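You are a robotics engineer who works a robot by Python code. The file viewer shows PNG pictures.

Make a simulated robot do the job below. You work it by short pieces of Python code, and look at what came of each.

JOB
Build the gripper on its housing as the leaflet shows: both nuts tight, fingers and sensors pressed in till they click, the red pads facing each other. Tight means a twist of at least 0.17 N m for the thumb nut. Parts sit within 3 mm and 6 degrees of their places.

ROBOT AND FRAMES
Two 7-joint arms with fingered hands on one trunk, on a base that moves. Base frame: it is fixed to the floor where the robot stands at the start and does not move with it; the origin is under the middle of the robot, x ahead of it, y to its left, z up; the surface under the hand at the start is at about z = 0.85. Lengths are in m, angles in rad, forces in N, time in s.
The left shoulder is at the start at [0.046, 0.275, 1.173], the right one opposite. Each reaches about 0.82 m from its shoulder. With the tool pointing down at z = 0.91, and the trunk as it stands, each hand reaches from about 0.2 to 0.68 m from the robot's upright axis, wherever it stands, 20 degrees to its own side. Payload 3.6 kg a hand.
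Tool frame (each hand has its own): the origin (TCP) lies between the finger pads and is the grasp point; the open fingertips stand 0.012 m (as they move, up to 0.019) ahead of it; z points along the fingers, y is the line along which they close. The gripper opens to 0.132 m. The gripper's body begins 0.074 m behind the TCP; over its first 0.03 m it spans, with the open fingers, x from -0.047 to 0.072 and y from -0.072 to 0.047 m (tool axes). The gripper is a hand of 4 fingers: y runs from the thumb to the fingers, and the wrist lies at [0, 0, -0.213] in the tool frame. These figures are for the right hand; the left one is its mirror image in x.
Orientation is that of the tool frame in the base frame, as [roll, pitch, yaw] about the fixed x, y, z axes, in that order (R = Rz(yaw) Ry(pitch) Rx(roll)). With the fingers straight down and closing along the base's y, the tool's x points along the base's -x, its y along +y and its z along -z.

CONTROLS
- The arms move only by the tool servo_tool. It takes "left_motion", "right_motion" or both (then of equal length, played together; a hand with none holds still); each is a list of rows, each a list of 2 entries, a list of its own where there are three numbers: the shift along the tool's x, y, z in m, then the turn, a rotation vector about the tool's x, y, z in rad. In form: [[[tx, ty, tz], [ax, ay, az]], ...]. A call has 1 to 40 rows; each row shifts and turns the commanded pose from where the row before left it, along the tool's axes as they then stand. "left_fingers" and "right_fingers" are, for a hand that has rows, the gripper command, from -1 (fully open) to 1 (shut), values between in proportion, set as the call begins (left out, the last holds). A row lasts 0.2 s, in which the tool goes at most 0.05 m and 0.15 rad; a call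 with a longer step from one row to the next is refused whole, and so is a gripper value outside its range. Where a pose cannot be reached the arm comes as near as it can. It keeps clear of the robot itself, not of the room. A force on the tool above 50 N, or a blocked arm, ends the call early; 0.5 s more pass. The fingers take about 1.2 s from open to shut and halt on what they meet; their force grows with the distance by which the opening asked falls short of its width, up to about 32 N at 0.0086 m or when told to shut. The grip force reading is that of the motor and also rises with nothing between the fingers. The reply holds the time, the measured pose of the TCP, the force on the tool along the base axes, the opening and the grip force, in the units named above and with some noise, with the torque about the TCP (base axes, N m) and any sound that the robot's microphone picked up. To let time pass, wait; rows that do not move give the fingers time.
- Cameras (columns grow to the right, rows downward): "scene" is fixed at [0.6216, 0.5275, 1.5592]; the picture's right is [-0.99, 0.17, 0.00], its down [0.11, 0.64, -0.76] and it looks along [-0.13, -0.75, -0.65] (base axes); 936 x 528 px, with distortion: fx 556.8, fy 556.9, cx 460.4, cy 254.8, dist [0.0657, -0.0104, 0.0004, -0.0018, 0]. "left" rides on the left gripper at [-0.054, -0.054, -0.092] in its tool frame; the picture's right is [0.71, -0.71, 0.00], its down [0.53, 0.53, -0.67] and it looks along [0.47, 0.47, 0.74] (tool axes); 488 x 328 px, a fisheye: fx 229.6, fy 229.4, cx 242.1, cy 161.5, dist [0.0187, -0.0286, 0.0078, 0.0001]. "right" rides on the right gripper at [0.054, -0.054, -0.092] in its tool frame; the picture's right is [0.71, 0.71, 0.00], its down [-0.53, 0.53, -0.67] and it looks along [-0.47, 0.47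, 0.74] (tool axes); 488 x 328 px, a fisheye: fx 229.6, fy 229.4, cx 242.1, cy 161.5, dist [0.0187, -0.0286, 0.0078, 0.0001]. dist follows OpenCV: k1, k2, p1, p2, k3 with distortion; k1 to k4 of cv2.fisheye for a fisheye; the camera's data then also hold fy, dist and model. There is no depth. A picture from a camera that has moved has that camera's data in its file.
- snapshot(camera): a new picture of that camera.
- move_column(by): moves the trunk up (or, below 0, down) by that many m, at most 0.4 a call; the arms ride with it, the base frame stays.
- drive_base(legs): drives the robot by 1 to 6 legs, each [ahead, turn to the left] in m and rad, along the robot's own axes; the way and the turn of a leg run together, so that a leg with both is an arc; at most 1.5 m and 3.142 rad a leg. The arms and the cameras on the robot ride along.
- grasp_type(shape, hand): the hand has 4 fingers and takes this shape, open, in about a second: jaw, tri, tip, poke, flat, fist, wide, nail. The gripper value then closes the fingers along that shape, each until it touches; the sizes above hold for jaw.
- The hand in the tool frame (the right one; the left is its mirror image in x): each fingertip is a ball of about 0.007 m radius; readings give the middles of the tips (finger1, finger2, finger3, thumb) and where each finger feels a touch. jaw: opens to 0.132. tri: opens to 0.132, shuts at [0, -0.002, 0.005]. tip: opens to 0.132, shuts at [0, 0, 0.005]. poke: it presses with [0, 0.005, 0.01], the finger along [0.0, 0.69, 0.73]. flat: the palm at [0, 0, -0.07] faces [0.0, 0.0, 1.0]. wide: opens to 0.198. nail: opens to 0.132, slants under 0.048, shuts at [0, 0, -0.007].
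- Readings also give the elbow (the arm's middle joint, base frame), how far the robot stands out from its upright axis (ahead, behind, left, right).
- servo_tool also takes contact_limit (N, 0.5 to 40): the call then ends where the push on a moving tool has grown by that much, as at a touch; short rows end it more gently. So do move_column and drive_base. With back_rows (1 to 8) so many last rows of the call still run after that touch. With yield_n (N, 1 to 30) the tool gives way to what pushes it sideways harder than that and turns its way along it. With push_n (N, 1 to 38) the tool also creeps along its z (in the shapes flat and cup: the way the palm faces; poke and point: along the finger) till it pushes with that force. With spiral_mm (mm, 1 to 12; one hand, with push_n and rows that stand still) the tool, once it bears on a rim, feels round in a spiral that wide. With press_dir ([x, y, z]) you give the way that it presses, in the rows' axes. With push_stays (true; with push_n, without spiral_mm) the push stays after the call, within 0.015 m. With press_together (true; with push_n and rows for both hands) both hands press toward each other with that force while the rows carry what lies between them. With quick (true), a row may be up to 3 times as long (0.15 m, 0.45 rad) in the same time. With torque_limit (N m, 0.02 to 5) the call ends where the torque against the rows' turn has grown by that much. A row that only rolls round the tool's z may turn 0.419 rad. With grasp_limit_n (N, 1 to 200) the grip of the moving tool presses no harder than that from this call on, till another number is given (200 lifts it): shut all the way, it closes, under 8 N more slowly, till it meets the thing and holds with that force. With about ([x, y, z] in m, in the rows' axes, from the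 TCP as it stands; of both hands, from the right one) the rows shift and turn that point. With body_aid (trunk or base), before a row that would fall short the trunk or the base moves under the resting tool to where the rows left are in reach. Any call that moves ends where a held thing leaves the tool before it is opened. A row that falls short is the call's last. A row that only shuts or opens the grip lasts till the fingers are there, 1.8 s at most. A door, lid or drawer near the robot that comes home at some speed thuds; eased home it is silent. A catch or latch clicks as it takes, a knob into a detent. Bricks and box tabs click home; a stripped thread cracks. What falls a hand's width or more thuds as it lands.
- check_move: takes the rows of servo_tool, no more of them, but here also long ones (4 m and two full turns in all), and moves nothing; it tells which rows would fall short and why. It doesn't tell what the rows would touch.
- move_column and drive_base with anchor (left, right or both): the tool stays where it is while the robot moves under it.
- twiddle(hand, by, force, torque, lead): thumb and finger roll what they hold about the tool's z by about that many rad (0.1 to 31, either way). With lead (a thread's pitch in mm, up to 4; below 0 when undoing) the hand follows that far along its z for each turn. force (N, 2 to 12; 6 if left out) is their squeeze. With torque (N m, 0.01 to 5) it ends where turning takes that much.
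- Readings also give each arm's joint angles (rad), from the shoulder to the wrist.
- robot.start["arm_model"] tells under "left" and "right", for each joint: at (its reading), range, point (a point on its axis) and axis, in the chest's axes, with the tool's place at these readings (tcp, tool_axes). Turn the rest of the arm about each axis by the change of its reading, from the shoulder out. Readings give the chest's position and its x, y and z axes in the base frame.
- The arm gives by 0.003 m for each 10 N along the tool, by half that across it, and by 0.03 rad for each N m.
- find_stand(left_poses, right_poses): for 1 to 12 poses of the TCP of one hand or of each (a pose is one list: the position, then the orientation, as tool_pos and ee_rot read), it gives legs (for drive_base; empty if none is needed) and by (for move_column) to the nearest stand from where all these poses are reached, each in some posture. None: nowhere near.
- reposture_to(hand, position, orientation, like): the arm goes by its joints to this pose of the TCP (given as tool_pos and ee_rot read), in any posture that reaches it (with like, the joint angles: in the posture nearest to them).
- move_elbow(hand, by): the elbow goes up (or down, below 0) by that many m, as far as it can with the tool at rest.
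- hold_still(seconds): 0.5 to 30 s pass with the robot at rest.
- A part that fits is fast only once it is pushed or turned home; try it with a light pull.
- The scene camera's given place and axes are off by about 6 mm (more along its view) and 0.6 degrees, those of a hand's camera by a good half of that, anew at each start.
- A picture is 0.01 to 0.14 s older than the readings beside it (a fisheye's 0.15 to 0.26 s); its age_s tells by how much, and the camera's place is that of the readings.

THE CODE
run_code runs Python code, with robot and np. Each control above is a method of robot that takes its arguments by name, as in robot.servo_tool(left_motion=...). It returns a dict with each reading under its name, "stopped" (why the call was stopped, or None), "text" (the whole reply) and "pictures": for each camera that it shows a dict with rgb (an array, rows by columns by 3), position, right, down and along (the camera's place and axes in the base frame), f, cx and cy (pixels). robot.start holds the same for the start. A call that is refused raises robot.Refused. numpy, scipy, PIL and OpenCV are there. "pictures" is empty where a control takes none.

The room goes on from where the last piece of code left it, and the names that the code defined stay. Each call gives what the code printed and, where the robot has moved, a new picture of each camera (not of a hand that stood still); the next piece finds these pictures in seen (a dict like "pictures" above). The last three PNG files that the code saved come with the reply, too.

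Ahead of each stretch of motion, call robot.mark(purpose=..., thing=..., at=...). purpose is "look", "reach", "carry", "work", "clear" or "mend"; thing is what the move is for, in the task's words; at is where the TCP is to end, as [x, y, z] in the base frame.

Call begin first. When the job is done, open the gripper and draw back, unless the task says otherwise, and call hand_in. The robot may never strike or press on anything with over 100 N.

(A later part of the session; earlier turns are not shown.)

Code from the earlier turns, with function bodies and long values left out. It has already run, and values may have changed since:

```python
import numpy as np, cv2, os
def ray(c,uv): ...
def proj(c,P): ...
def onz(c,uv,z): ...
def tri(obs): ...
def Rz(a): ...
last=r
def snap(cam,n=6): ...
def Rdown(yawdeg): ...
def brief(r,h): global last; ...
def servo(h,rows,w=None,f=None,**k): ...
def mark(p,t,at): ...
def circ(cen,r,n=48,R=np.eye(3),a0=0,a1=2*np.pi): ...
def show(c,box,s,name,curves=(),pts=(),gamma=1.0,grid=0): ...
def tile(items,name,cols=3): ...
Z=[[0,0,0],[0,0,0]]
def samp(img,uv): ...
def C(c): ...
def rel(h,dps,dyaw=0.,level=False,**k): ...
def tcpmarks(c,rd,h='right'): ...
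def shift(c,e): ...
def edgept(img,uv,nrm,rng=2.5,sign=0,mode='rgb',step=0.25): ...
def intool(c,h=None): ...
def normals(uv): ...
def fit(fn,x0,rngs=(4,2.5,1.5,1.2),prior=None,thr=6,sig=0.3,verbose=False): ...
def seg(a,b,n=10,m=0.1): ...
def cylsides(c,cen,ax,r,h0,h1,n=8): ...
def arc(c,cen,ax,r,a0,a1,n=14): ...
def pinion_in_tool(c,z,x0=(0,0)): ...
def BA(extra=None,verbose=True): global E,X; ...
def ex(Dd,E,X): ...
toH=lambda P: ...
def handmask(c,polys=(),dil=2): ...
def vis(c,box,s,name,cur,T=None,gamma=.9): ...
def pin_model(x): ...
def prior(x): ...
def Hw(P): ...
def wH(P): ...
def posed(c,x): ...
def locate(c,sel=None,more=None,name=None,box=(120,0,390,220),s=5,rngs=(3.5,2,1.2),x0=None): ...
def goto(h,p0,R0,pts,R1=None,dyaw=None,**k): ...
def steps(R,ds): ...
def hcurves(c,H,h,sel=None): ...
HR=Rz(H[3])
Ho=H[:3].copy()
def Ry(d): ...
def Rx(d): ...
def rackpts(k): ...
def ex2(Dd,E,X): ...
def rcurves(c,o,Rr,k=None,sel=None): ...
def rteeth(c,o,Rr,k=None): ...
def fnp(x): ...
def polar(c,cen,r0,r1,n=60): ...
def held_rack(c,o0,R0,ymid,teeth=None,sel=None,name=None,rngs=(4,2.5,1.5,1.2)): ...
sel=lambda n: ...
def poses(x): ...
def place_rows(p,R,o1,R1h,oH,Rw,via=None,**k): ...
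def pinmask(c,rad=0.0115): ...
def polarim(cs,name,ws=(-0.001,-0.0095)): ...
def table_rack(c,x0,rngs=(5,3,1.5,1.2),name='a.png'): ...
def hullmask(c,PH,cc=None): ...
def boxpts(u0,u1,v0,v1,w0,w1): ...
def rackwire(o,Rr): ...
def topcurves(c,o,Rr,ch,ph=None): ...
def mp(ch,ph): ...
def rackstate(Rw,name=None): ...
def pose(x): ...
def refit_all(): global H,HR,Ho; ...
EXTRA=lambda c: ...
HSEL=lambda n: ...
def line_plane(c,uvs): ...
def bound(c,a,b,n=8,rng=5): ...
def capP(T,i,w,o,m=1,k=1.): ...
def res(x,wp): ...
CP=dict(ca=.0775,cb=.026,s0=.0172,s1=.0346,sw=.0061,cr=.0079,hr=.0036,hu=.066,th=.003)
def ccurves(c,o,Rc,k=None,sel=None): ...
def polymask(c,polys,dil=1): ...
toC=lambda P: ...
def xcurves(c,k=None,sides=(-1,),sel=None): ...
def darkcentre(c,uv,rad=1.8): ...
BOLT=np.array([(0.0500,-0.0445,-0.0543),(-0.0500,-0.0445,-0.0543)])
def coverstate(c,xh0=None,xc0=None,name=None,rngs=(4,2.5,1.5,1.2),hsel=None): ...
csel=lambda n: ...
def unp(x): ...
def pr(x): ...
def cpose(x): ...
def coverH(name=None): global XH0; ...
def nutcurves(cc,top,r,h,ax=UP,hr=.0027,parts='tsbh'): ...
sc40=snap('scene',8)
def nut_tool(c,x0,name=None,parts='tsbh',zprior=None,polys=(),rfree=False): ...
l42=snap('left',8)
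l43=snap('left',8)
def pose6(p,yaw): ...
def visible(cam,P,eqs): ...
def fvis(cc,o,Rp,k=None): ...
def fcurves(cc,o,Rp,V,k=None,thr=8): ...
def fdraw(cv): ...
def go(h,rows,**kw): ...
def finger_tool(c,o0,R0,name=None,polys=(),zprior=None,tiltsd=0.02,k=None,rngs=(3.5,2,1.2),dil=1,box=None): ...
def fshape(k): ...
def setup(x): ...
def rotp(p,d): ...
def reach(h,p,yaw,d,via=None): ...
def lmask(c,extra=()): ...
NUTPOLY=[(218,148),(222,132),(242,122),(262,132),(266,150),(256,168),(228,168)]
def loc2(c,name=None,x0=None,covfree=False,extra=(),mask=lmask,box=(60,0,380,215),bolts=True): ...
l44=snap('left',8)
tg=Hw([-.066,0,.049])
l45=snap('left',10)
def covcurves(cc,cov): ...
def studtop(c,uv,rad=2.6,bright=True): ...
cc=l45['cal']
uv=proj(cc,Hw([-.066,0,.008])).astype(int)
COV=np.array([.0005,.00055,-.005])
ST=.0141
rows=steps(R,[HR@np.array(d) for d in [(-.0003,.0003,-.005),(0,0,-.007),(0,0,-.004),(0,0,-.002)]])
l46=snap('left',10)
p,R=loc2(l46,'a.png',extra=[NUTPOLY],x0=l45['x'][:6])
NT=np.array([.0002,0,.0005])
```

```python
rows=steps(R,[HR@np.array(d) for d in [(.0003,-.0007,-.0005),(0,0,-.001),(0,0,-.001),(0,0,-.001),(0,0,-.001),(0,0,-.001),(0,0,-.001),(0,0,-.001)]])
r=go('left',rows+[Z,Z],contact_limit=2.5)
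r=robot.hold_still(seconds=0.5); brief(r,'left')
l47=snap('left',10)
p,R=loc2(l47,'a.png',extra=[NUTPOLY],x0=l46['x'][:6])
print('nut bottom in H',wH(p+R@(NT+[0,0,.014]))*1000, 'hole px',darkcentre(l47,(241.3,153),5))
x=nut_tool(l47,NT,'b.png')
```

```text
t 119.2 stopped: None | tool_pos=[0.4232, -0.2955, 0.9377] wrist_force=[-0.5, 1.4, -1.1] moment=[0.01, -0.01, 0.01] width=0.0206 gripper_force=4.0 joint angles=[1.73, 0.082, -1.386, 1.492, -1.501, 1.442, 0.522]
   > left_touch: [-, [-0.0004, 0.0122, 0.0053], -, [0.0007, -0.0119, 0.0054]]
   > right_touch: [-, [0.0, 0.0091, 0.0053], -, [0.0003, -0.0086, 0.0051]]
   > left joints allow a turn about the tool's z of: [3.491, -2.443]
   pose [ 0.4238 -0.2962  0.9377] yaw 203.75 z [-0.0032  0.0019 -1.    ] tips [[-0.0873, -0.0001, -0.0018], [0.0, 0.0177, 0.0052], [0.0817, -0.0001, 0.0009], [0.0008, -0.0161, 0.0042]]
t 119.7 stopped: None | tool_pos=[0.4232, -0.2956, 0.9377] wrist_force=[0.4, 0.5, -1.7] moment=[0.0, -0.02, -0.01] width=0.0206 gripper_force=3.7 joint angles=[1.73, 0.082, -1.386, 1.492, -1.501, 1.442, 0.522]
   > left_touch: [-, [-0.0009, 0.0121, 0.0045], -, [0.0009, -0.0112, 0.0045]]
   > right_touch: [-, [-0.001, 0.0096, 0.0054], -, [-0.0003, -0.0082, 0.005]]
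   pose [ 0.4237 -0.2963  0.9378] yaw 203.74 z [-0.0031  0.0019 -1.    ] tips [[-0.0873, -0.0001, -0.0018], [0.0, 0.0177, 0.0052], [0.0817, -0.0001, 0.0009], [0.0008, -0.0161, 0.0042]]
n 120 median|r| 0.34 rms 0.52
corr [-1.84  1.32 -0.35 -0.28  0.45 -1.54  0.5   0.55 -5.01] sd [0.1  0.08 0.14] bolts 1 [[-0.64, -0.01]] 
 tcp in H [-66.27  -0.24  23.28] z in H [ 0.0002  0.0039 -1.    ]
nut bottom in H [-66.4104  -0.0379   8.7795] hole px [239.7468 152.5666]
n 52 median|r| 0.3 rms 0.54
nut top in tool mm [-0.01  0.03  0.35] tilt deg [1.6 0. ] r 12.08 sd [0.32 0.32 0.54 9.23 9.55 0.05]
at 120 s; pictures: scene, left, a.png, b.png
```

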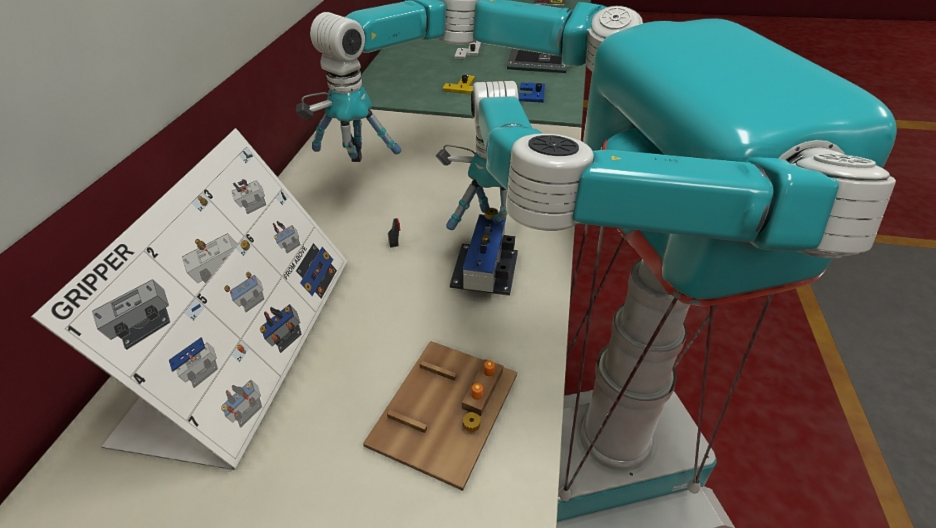

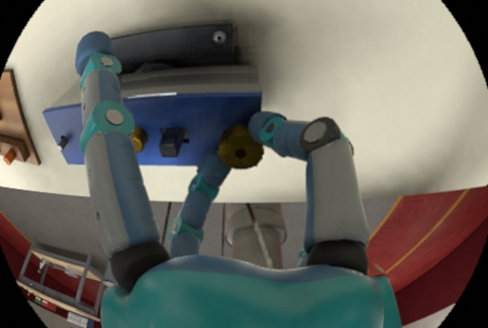

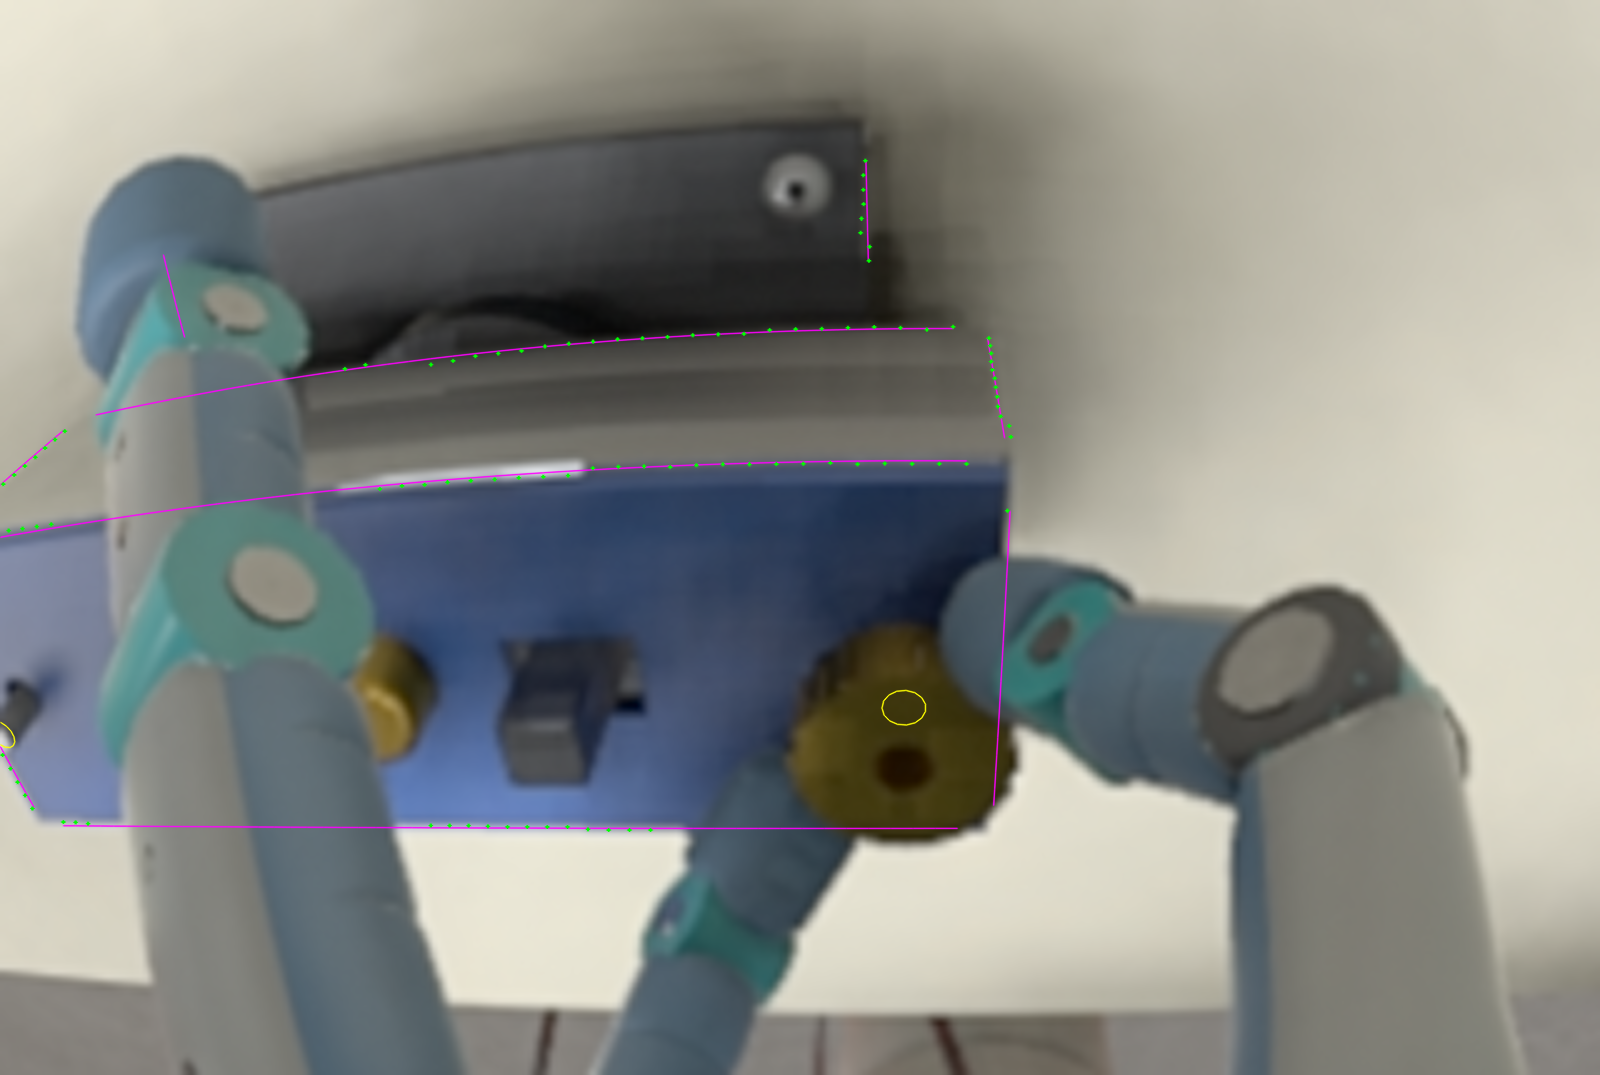

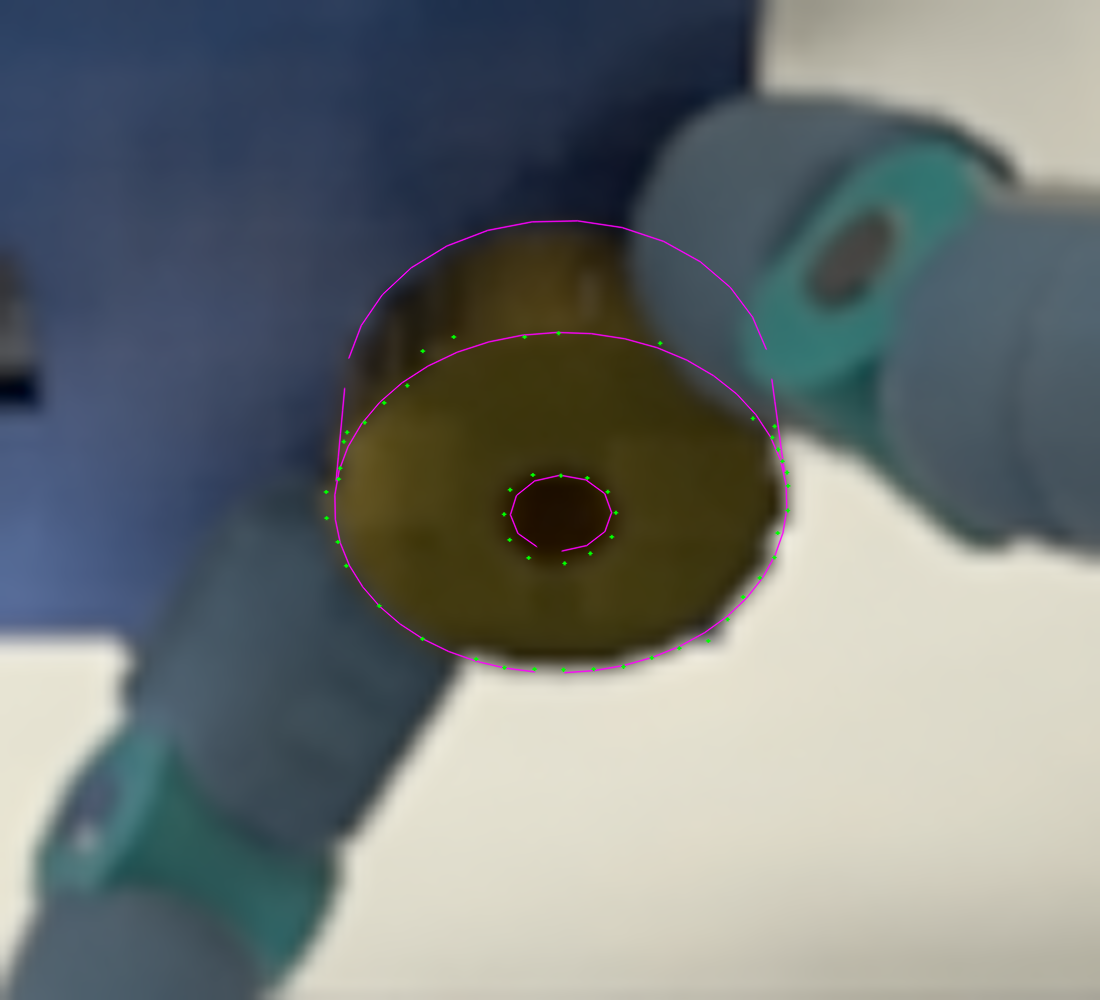

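```python
rows=steps(R,[HR@np.array(d) for d in [(.0003,0,-.0008)]+[(0,0,-.0008)]*6])
r=go('left',rows+[Z,Z],contact_limit=2.5)
l48=snap('left',10)
p,R=loc2(l48,None,extra=[NUTPOLY],x0=l47['x'][:6])
x=nut_tool(l48,NT,'b.png')
print('nut bottom in H',wH(p+R@(NT+[0,0,.014]))*1000)
```

```text
t 121.1 stopped: stopped in row 4 (left hand): the force on the tool changed by as much as was asked; the commanded pose now lies on the row's line, as far along as the tool got | tool_pos=[0.4228, -0.2955, 0.9365] wrist_force=[0.2, -0.4, 1.3] moment=[-0.01, 0.02, 0.02] width=0.0203 gripper_force=4.7 joint angles=[1.728, 0.084, -1.386, 1.494, -1.503, 1.44, 0.522]
   > left_touch: [-, [-0.0012, 0.0119, 0.0052], -, [0.0012, -0.0113, 0.0049]]
   > right_touch: [-, [0.0003, 0.0091, 0.0045], -, [-0.0002, -0.0084, 0.0047]]
   > left joints allow a turn about the tool's z of: [3.491, -2.443]
   > stopped in row 4 (left hand): the force on the tool changed by as much as was asked; the commanded pose now lies on the row's line, as far along as the tool got
   pose [ 0.4236 -0.2956  0.9366] yaw 203.74 z [-0.0032  0.0004 -1.    ] tips [[-0.0857, 0.0001, -0.0015], [-0.0007, 0.0159, 0.0051], [0.0804, 0.0005, 0.0009], [0.0008, -0.0161, 0.0042]]
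n 120 median|r| 0.34 rms 0.43
corr [-1.85  0.91  0.1  -0.88 -1.23 -1.45  0.5   0.55 -5.  ] sd [0.1  0.07 0.13] bolts 1 [[-0.71, -0.22]] 
 tcp in H [-65.98  -0.    22.59] z in H [-0.0012  0.0016 -1.    ]
n 44 median|r| 0.28 rms 0.54
nut top in tool mm [-0.23 -0.38 -0.82] tilt deg [1.2 0.4] r 12.08 sd [ 0.4   0.37  0.64 10.25 10.33  0.05]
nut bottom in H [-66.1412   0.1626   8.0935]
at 121 s; pictures: scene, b.png
```

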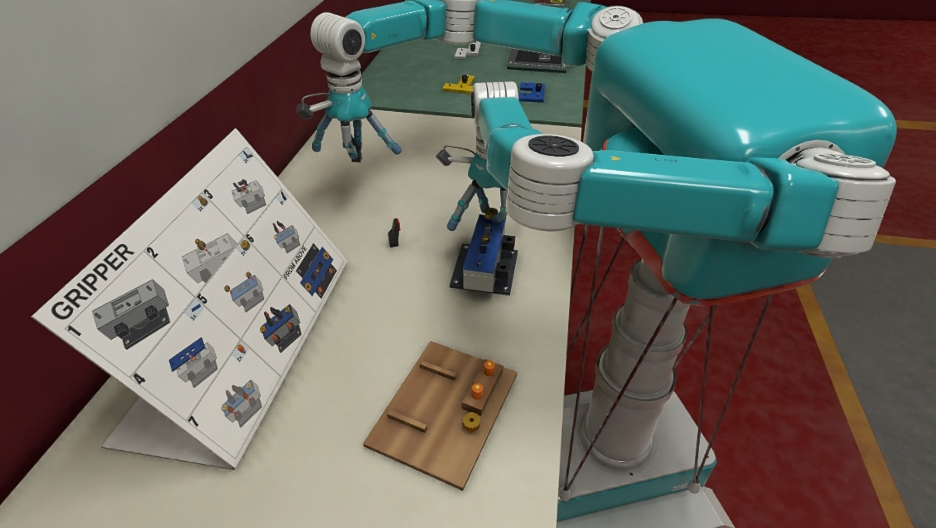

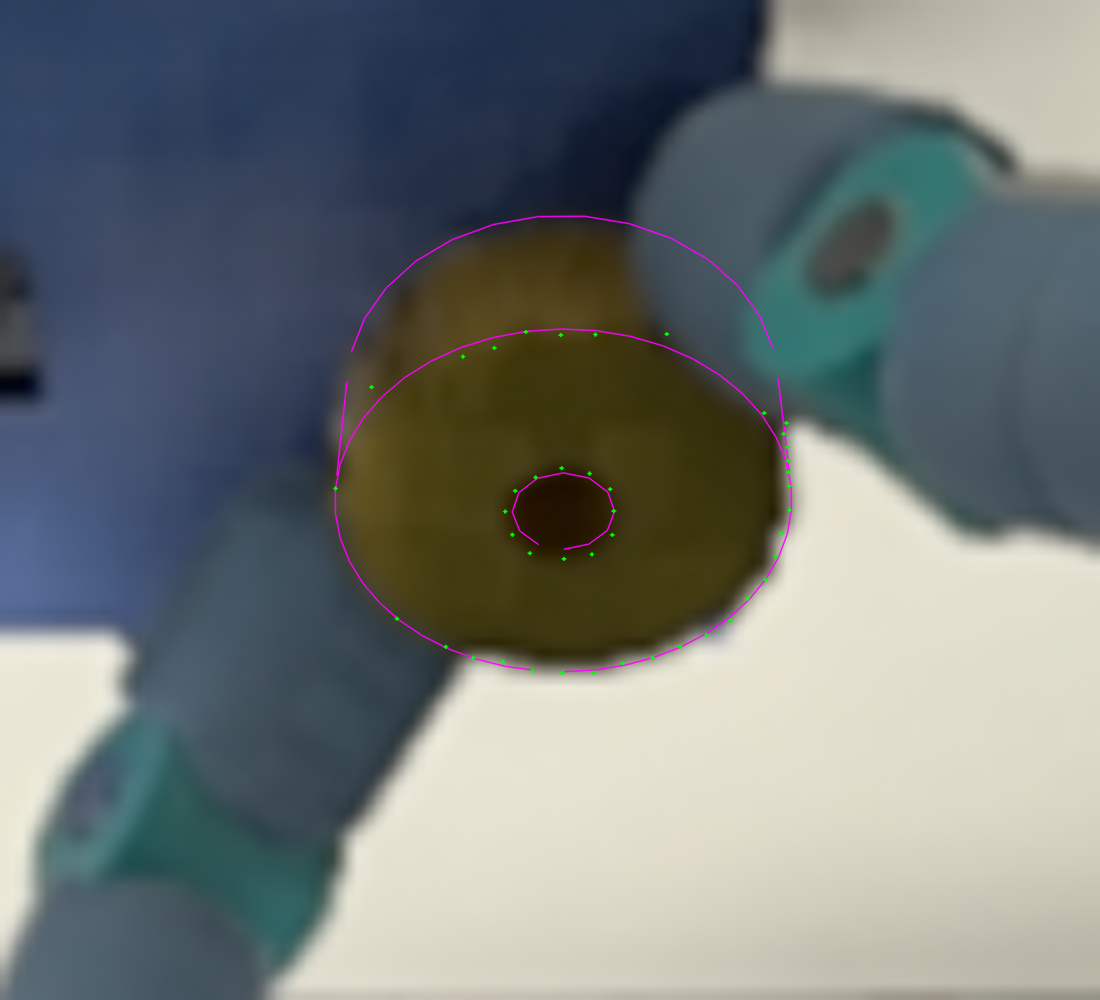

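```python
mark('work','thumb nut',Hw([-.066,0,.0185]))
r=robot.twiddle(hand='left',by=6.28,lead=1.0,torque=0.1); brief(r,'left')
l49=snap('left',10); sc49=snap('scene',8)
p,R=loc2(l49,'a.png',extra=[NUTPOLY],x0=l48['x'][:6])
x=nut_tool(l49,NT,'b.png')
print('nut top in H',wH(p+R@x[:3])*1000)
```

```text
t 140.7 stopped: None | tool_pos=[0.4207, -0.2951, 0.9348] wrist_force=[-0.1, 1.0, -0.1] moment=[-0.02, -0.01, -0.02] width=0.0306 gripper_force=0.1 joint angles=[1.702, 0.079, -1.365, 1.496, -1.524, 1.463, -2.616]
   > right_touch: [-, [0.0003, 0.0089, 0.0052], -, [-0.0002, -0.0076, 0.0048]]
   > fingers rolled: 6.283
   > strokes: 3
   pose [ 0.4223 -0.2955  0.9347] yaw 23.99 z [-0.0081 -0.0014 -1.    ] tips [[-0.0923, -0.0004, -0.0058], [0.0005, 0.0229, 0.0047], [0.0948, 0.0001, -0.0078], [0.0002, -0.0207, 0.0047]]
n 90 median|r| 0.2 rms 2.57
corr [-2.89 -4.38 -0.42 -2.19 -1.31  0.92  0.5   0.55 -5.02] sd [0.26 0.32 0.25] bolts 1 [[-0.43, 0.88]] 
 tcp in H [-71.71   0.28  20.1 ] z in H [-0.0058  0.005  -1.    ]
n 57 median|r| 0.26 rms 0.51
nut top in tool mm [-1.09 -1.17 -2.97] tilt deg [0.7 1.4] r 12.08 sd [0.28 0.3  0.49 8.58 8.61 0.05]
nut top in H [-71.6468   1.8688  23.0795]
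at 141 s; pictures: scene, left, a.png, b.png
```

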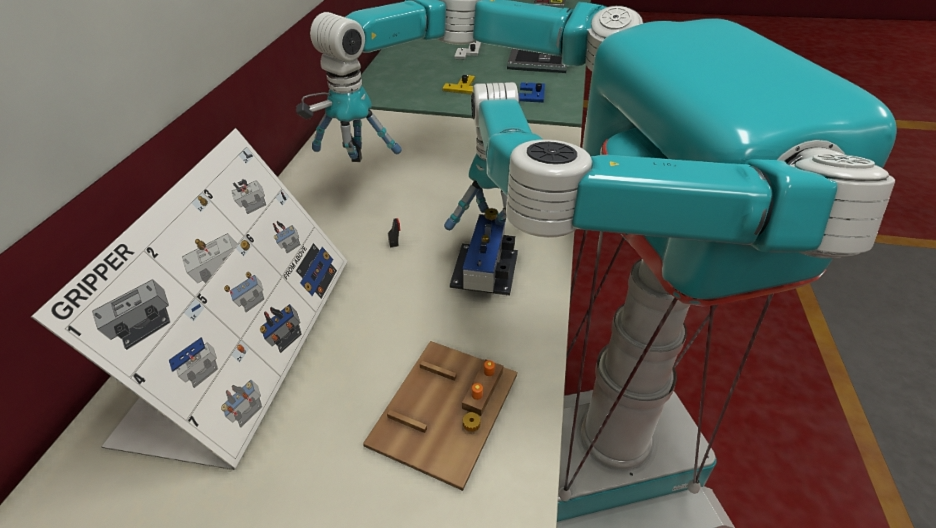

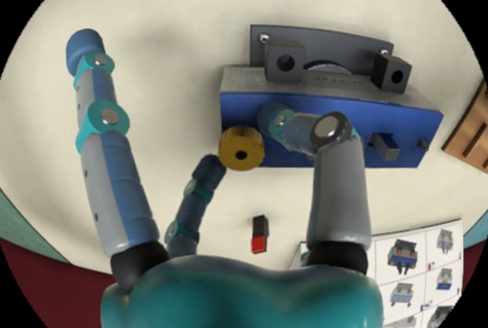

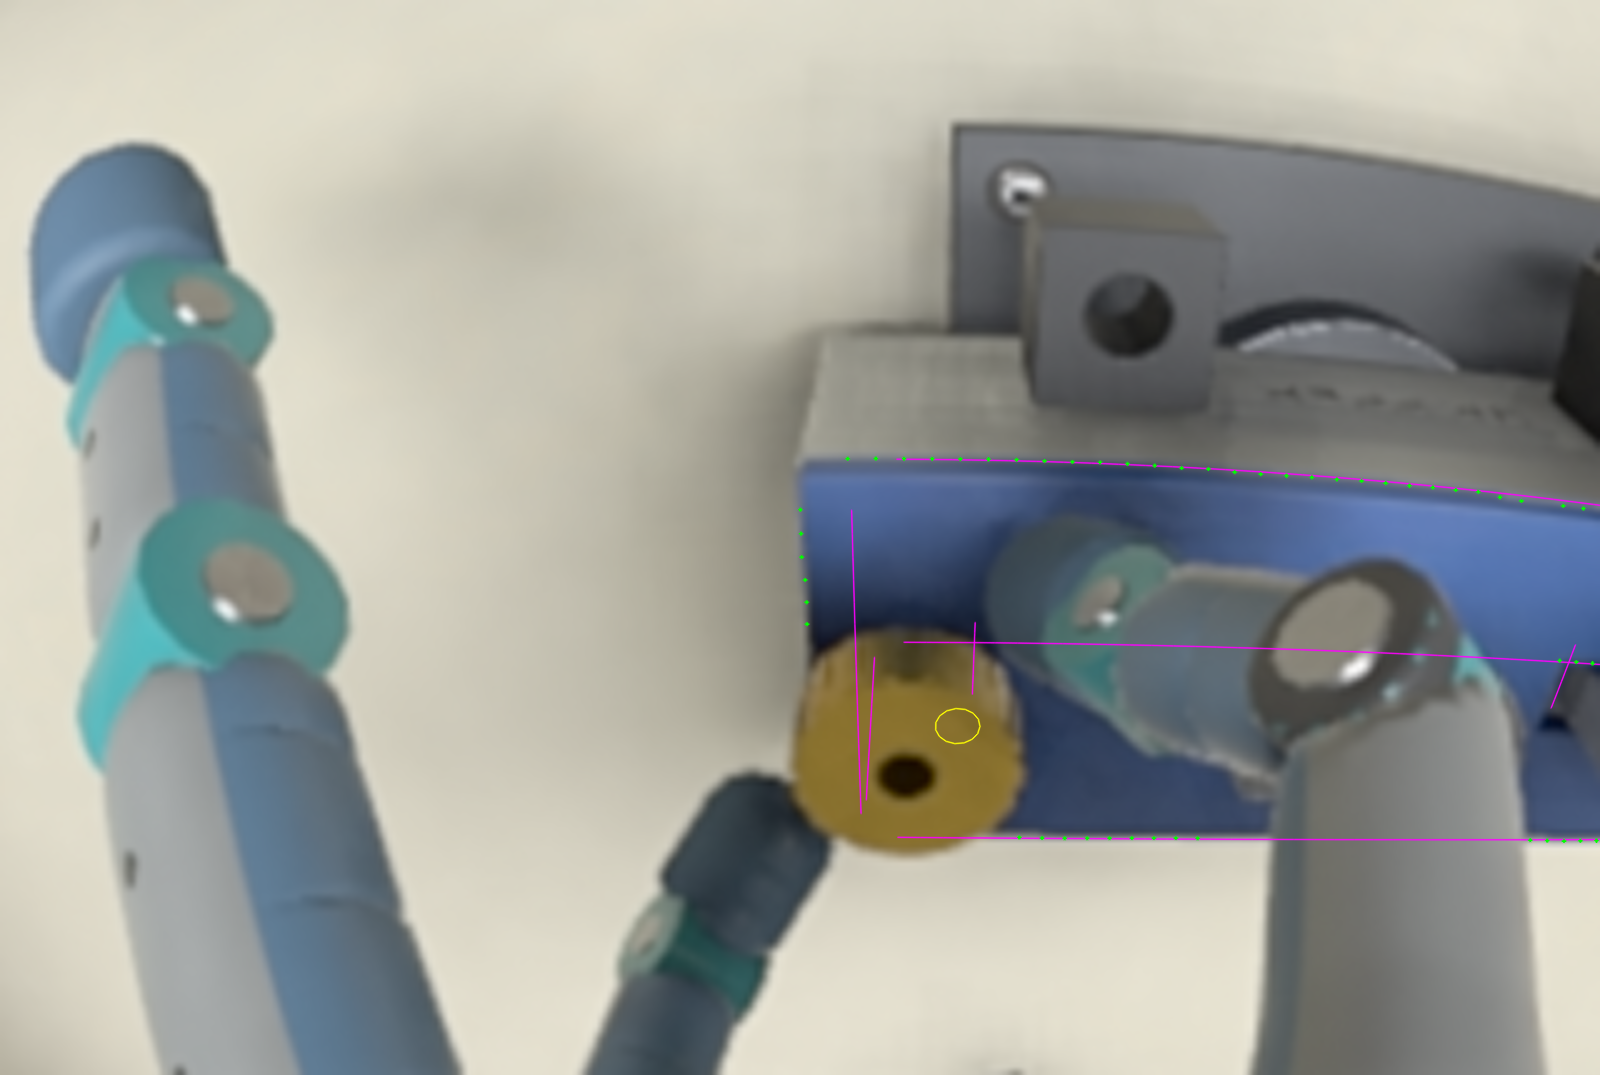

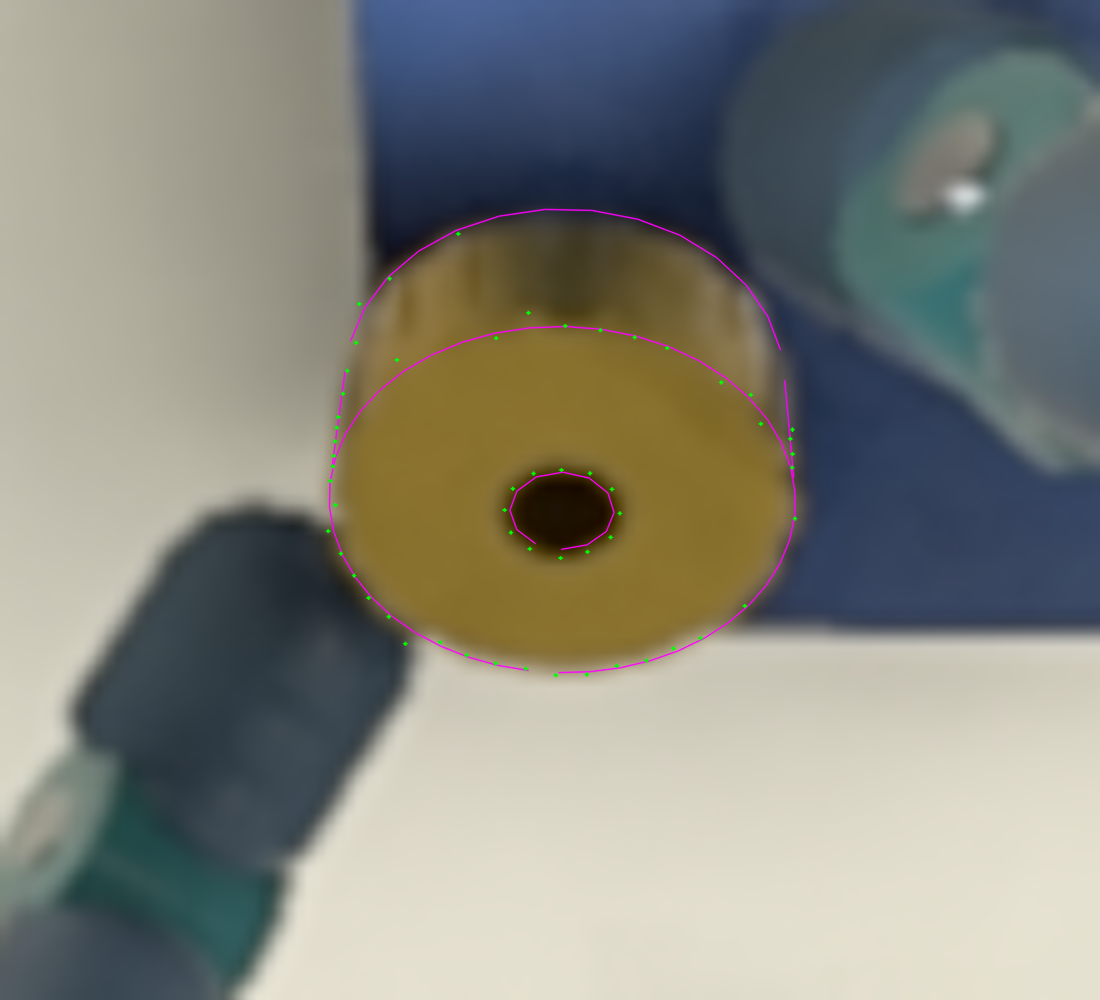

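```python
def postcurves(cc,u,v,w=.021,h=.0046): return [proj(cc,Hw(np.array([(u-h,v-h,w),(u+h,v-h,w),(u+h,v+h,w),(u-h,v+h,w),(u-h,v-h,w)])))]
cs=C(sc49); items=[]
for c in (sc40,sc49):
    items.append((c,(465,200,510,275),14,postcurves(cs,.0276,.0008)+postcurves(cs,-.0251,-.001),(),.7))
tile(items,'a.png',2)
BOLTP=np.array([[.05,.0445,-.0543],[-.05,.0445,-.0543]])
def loc2(c,name=None,x0=None,covfree=False,extra=(),mask=lmask,box=(60,0,380,215),bolts=True,s=5):
    cl=wH(C(c)['position']); side=1 if cl[1]>0 else -1; BL=BOLTP if side>0 else BOLT
    socks=[hullmask(c,np.array([(su*.04+a,v,w) for a in (-.012,.012) for v in (.026,.051) for w in (-.016,-.037)]),C(c)) for su in (1,-1)] if side>0 else []
    mask(c,list(extra)+socks); x0=np.r_[np.zeros(6) if x0 is None else x0,COV]
    def fn(x):
        cc=posed(c,x[:6])[0]; return [(c,uv,o) for n,uv,o in covcurves(cc,x[6:])]+[(c,uv,dict(o,thr=4)) for n,uv,o in (xcurves(cc,sides=(side,)) if abs(cl[1])>.035 else [])]
    pc=np.array([.0005,.0005,.006]) if covfree else np.array([1e-5,1e-5,1e-4])
    pr0=lambda x:np.r_[x[:3]/0.002,x[3:6]/0.0012,(x[6:]-COV)/pc]
    x,sd,T=fit(fn,x0,rngs=(5,2.5),prior=pr0)
    uvb=proj(posed(c,x[:6])[0],Hw(BL)); ok=[i for i,u in enumerate(uvb) if bolts and 4<u[0]<483 and 4<u[1]<323 and not c['mask'][int(u[1]),int(u[0])]]
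    bo=np.array([darkcentre(c,uvb[i]) for i in ok]).reshape(-1,2)
    pr=lambda x:np.r_[pr0(x),((proj(posed(c,x[:6])[0],Hw(BL))[ok]-bo)/0.25).ravel()]
    x,sd,T=fit(fn,x,rngs=(1.5,1.2),prior=pr,verbose=True); cc,p,R=posed(c,x[:6]); c['cal'],c['p'],c['R'],c['x']=cc,p,R,x
    print('corr',np.round(x*1000,2),'sd',np.round(sd[:3]*1000,2),'bolts',len(ok),np.round(proj(cc,Hw(BL))[ok]-bo,2).tolist(),'\n tcp in H',np.round(wH(p)*1000,2),'z in H',np.round(HR.T@R[:,2],4))
    if name: vis(c,box,s,name,[uv for _,uv,_ in fn(x)]+[(proj(cc,Hw(circ((q*.066,0,ST),.0018,16))),(255,255,0)) for q in (1,-1)]+[(u,(0,255,255)) for u in postcurves(cc,.0276,.0008)+postcurves(cc,-.0251,-.001)],T,gamma=.7)
    return p,R
p,R=loc2(l49,'b.png',extra=[NUTPOLY],x0=np.zeros(6),box=(190,10,460,200),bolts=False)
def holec(c,uv0):
    uv=np.array(uv0,float)
    for _ in range(5):
        gg=np.stack(np.meshgrid(np.arange(-8,8.01,.25),np.arange(-7,7.01,.25)),-1).reshape(-1,2); gg=gg[np.hypot(gg[:,0]/8,gg[:,1]/7)<=1]
        v=samp(c['rgbf'],uv+gg)[:,:2].mean(1); lo,hi=np.percentile(v,[8,85]); w=np.clip((hi-v)/(hi-lo)-.3,0,.4); uv=uv+(gg*w[:,None]).sum(0)/w.sum()
    return uv
def nutheight(c,su,uv0=(241,153)):
    uv=holec(c,uv0); cc=c['cal']; d=HR.T@ray(cc,uv); o=wH(cc['position']); t=((np.array([su,0.0001])-o[:2])@d[:2])/(d[:2]@d[:2]); q=o+t*d
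    print('hole px',uv.round(2),'nut top on the stud axis',np.round(q*1000,2)); return q[2]
for c in (l47,l48,l49): nutheight(c,-.06615)
```

```text
n 149 median|r| 0.35 rms 0.51
corr [-0.48  1.01 -0.5  -0.78 -2.15  3.08  0.5   0.54 -5.01] sd [0.09 0.08 0.13] bolts 0 [] 
 tcp in H [-65.82  -0.01  20.02] z in H [-0.0042  0.0047 -1.    ]
hole px [240.24 153.01] nut top on the stud axis [-66.04   0.1   22.66]
hole px [240.69 153.91] nut top on the stud axis [-66.     0.1   22.99]
hole px [240.75 154.74] nut top on the stud axis [-65.76   0.09  21.34]
at 141 s; pictures: a.png, b.png
```

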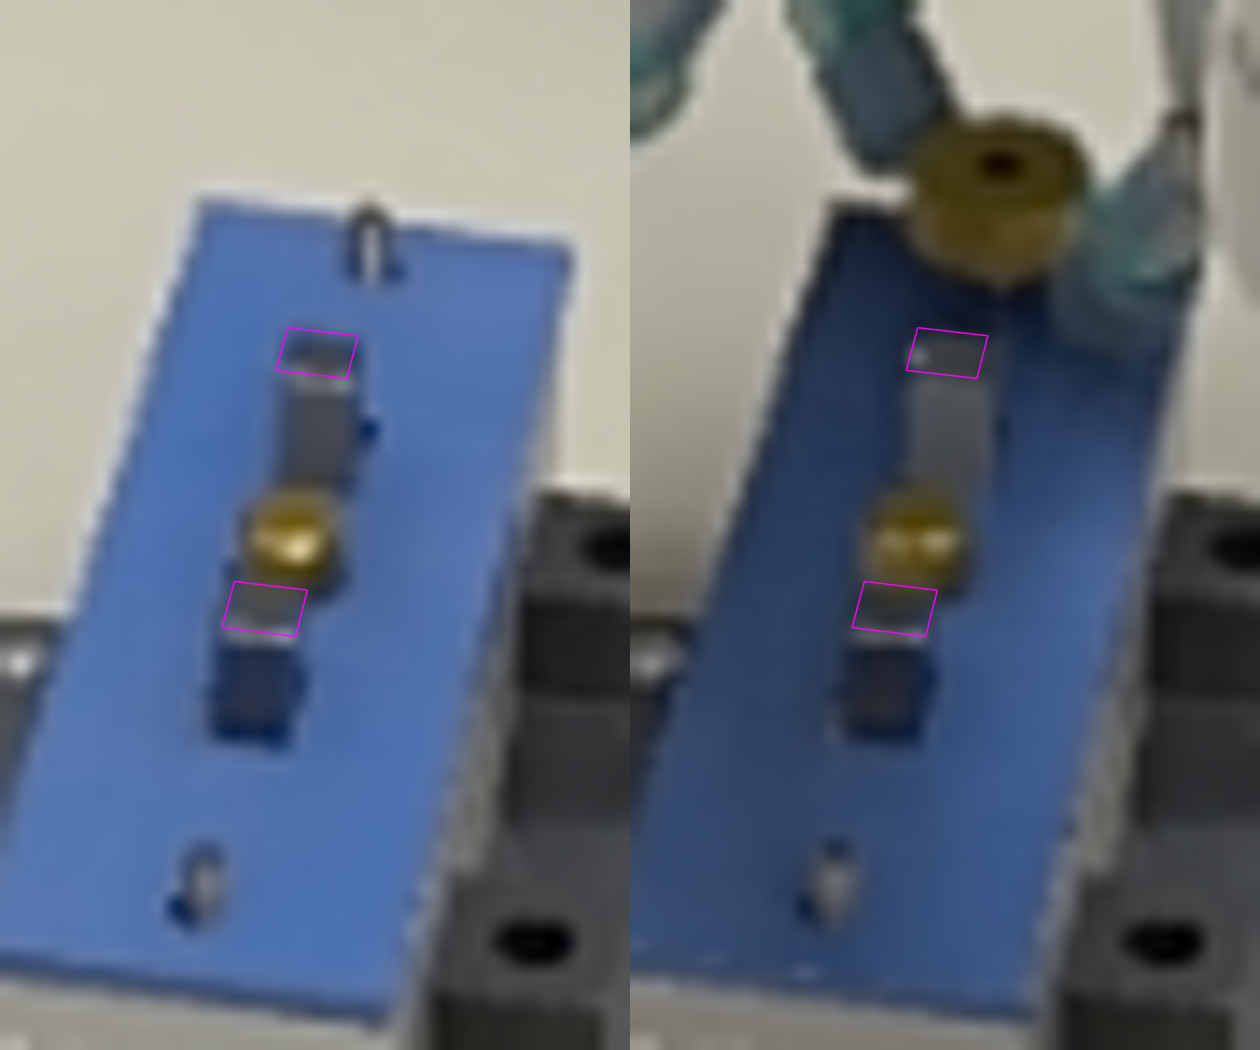

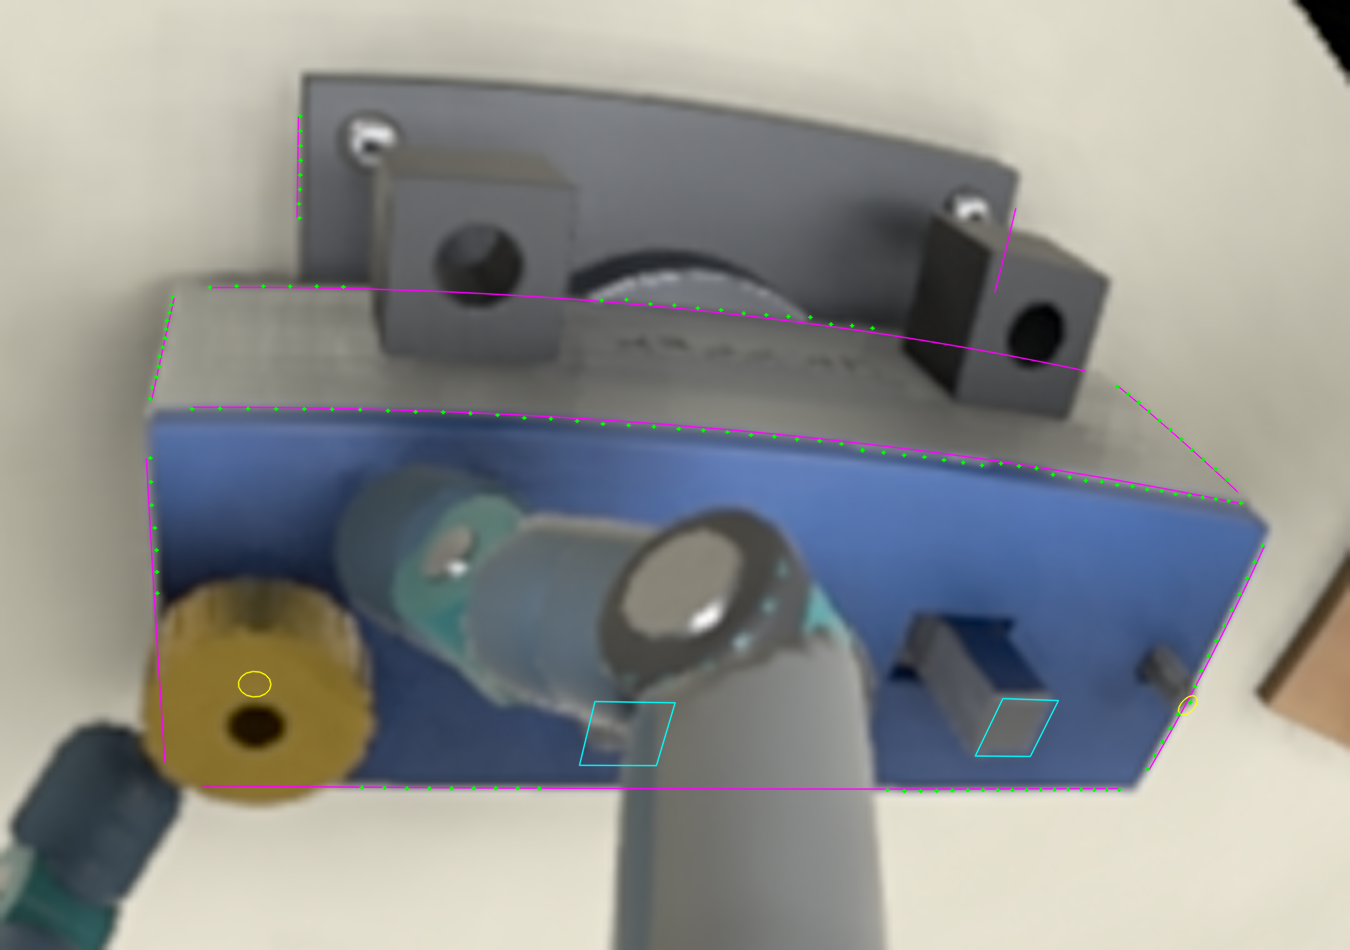

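```python
def roll(a,dz=0.,w=0.41):
    """pure turn about the tool's z with eased ends; the lead goes into the slow end rows"""
    sg=np.sign(a); a=abs(a); mid=a-0.28; n=int(np.ceil(mid/w))
    return [[[0,0,dz/2],[0,0,sg*.14]]]+[[[0,0,0],[0,0,sg*mid/n]]]*n+[[[0,0,dz/2],[0,0,sg*.14]]]
mark('work','thumb nut',Hw([-.066,0,.019]))
r=robot.grasp_type(shape='jaw',hand='left'); brief(r,'left')
r=servo('left',[Z],w=0.030)
l50=snap('left',6); x=nut_tool(l50,np.array([0,0,-.001]),'b.png')
print(robot.check_move(left_motion=roll(-5.4))['text'])
```

```text
t 141.6 stopped: None | tool_pos=[0.4207, -0.2951, 0.9346] wrist_force=[0.6, 0.0, -0.2] moment=[-0.02, 0.02, 0.01] width=0.1248 gripper_force=0.0 joint angles=[1.702, 0.077, -1.367, 1.494, -1.524, 1.461, -2.616]
   > right_touch: [-, [0.0001, 0.0091, 0.0053], -, [0.0, -0.0078, 0.0051]]
   pose [ 0.4224 -0.2955  0.9345] yaw 23.99 z [-0.0082 -0.0012 -1.    ] tips [[-0.0708, -0.0003, 0.0061], [-0.0004, 0.0713, 0.0059], [0.0737, -0.0002, 0.0055], [0.0006, -0.0714, 0.0064]]
t 144.0 stopped: None | tool_pos=[0.4208, -0.2951, 0.9346] wrist_force=[0.5, -0.4, 1.5] moment=[0.02, 0.05, -0.01] width=0.0305 gripper_force=0.1 joint angles=[1.702, 0.079, -1.367, 1.494, -1.524, 1.461, -2.616]
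   > right_touch: [-, [-0.0004, 0.0093, 0.0059], -, [0.0003, -0.0075, 0.0042]]
   > left joints allow a turn about the tool's z of: [0.349, -5.585]
   pose [ 0.4225 -0.2955  0.9345] yaw 23.99 z [-0.0079 -0.0013 -1.    ] tips [[-0.0207, 0.0001, 0.0049], [0.0007, 0.0206, 0.0046], [0.0215, -0.0005, 0.0046], [0.0001, -0.0231, 0.0046]]
n 59 median|r| 0.3 rms 0.46
nut top in tool mm [-1.29 -1.57 -3.26] tilt deg [1.  1.9] r 12.08 sd [0.29 0.3  0.49 7.55 8.21 0.05]
every row is in reach
left fingertips at the last pose, as now bent (base frame): [[0.402, -0.286, 0.93], [0.411, -0.314, 0.93], [0.44, -0.305, 0.93], [0.431, -0.275, 0.93]]
at 144 s; pictures: scene, b.png
```

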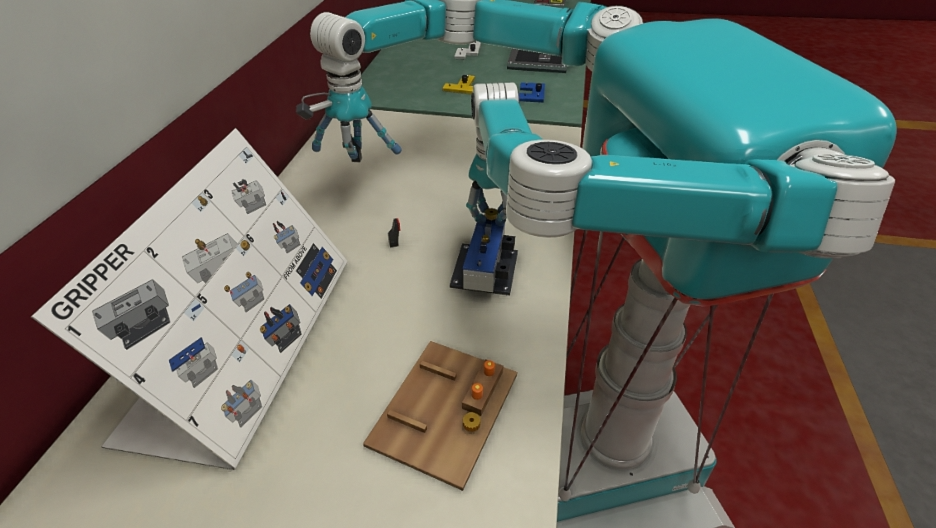

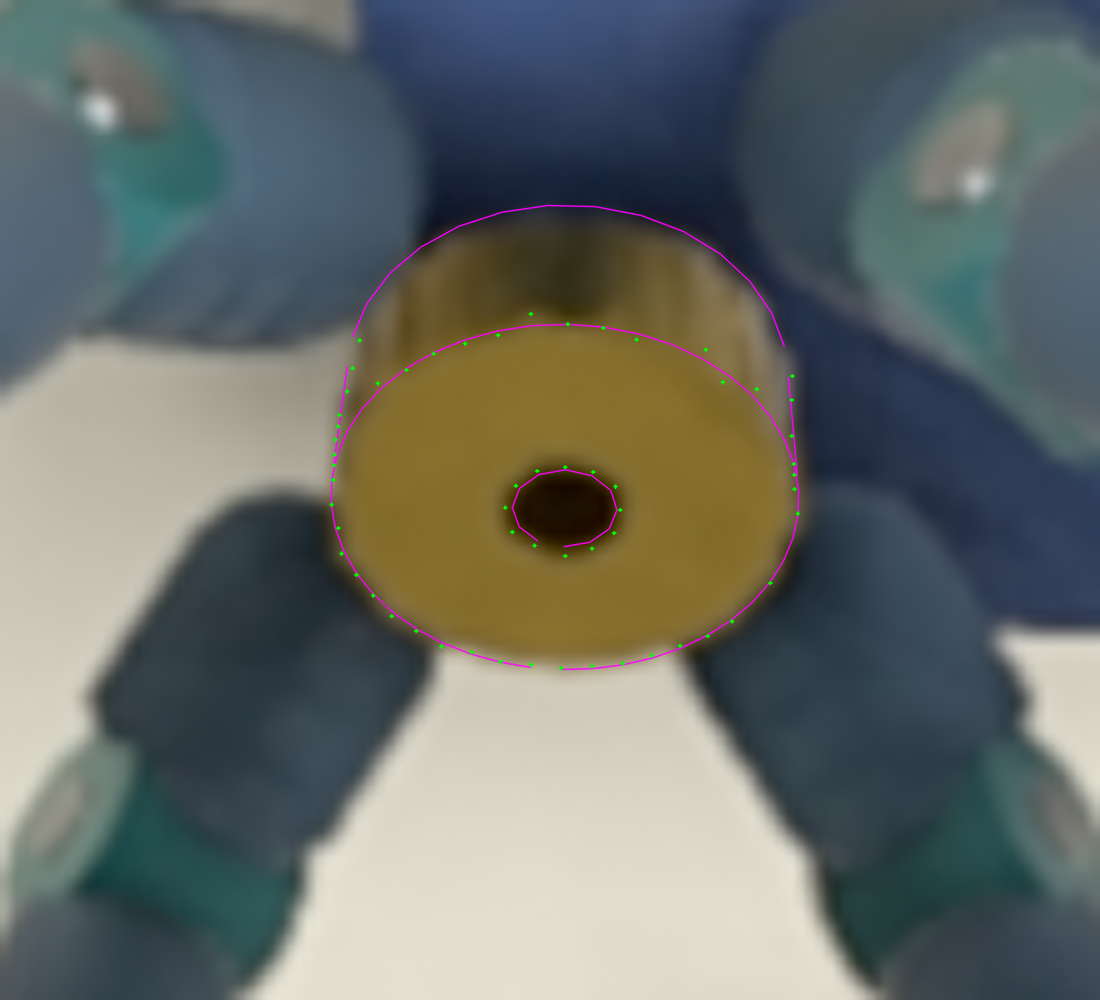

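```python
def bl(r,h='left'):
    print('t',r['clock'],'stop:',r['stopped'],'| pos',r[h+'_tool_pos'],'F',r[h+'_wrist_force'],'M',r[h+'_moment'],'w',r[h+'_width'],'g',r[h+'_gripper_force'],'j7',r[h+'_joint angles'][6])
    for l in r['text'].split('\n'):
        k=l.split(':')[0]
        if not (k.startswith(('left_','right_','clock','trunk travel','robot x','stands out','chest','left joints','right joints','stopped'))) or k==h+'_touch': print('   >',l)
    global last; last=r; return r
r=bl(robot.servo_tool(left_motion=roll(-5.4,-.0006)))
l51=snap('left',4); print(holec(l51,(241,154)))
r=bl(robot.servo_tool(left_motion=[Z],left_fingers=1,grasp_limit_n=5))
```

```text
t 147.7 stop: None | pos [0.421, -0.2934, 0.9355] F [-0.1, -0.1, -0.1] M [-0.01, -0.02, -0.03] w 0.0309 g 0.1 j7 2.763
[241.2788 154.0247]
t 148.8 stop: None | pos [0.4211, -0.2933, 0.9353] F [-0.2, -0.9, -0.2] M [0.01, 0.01, 0.02] w 0.0198 g 3.4 j7 2.761
   > left_touch: [[-0.011, -0.0013, 0.0055], [-0.0009, 0.0118, 0.0052], [0.0124, 0.0008, 0.0059], [0.0014, -0.0109, 0.005]]
at 149 s; pictures: scene, left
```

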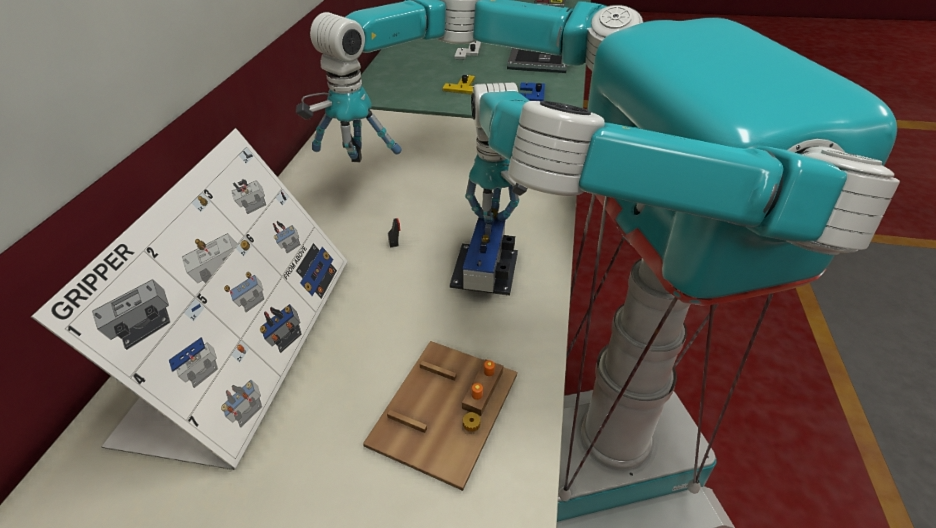

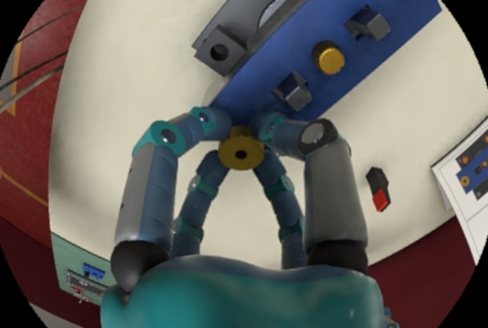

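```python
r=bl(robot.servo_tool(left_motion=roll(5.4,.0011),torque_limit=0.1))
l52=snap('left',8)
JAWM=[[(135,125),(170,118),(195,102),(222,106),(228,128),(205,145),(178,156),(172,250),(112,250)],[(252,140),(280,160),(300,215),(308,256),(280,256),(268,200)]]
p,R=loc2(l52,'b.png',extra=[NUTPOLY]+JAWM,x0=np.zeros(6),box=(190,10,460,200),bolts=False); nutheight(l52,-.06615)
```

```text
t 152.1 stop: None | pos [0.4204, -0.2954, 0.9354] F [0.3, -0.3, 0.3] M [0.02, 0.0, 0.0] w 0.0198 g 3.0 j7 -2.621
   > left_touch: [[-0.0113, -0.0008, 0.0053], [-0.0009, 0.0116, 0.0049], [0.0115, 0.0013, 0.0061], [0.0011, -0.0111, 0.005]]
n 46 median|r| 0.42 rms 0.65
corr [-0.99  0.07  0.89  0.31 -0.4  -0.    0.5   0.55 -5.  ] sd [0.13 0.11 0.2 ] bolts 0 [] 
 tcp in H [-67.56   0.4   20.95] z in H [-0.0067  0.005  -1.    ]
hole px [240.56 153.93] nut top on the stud axis [-67.61   0.14  21.18]
at 152 s; pictures: scene, left, b.png
```

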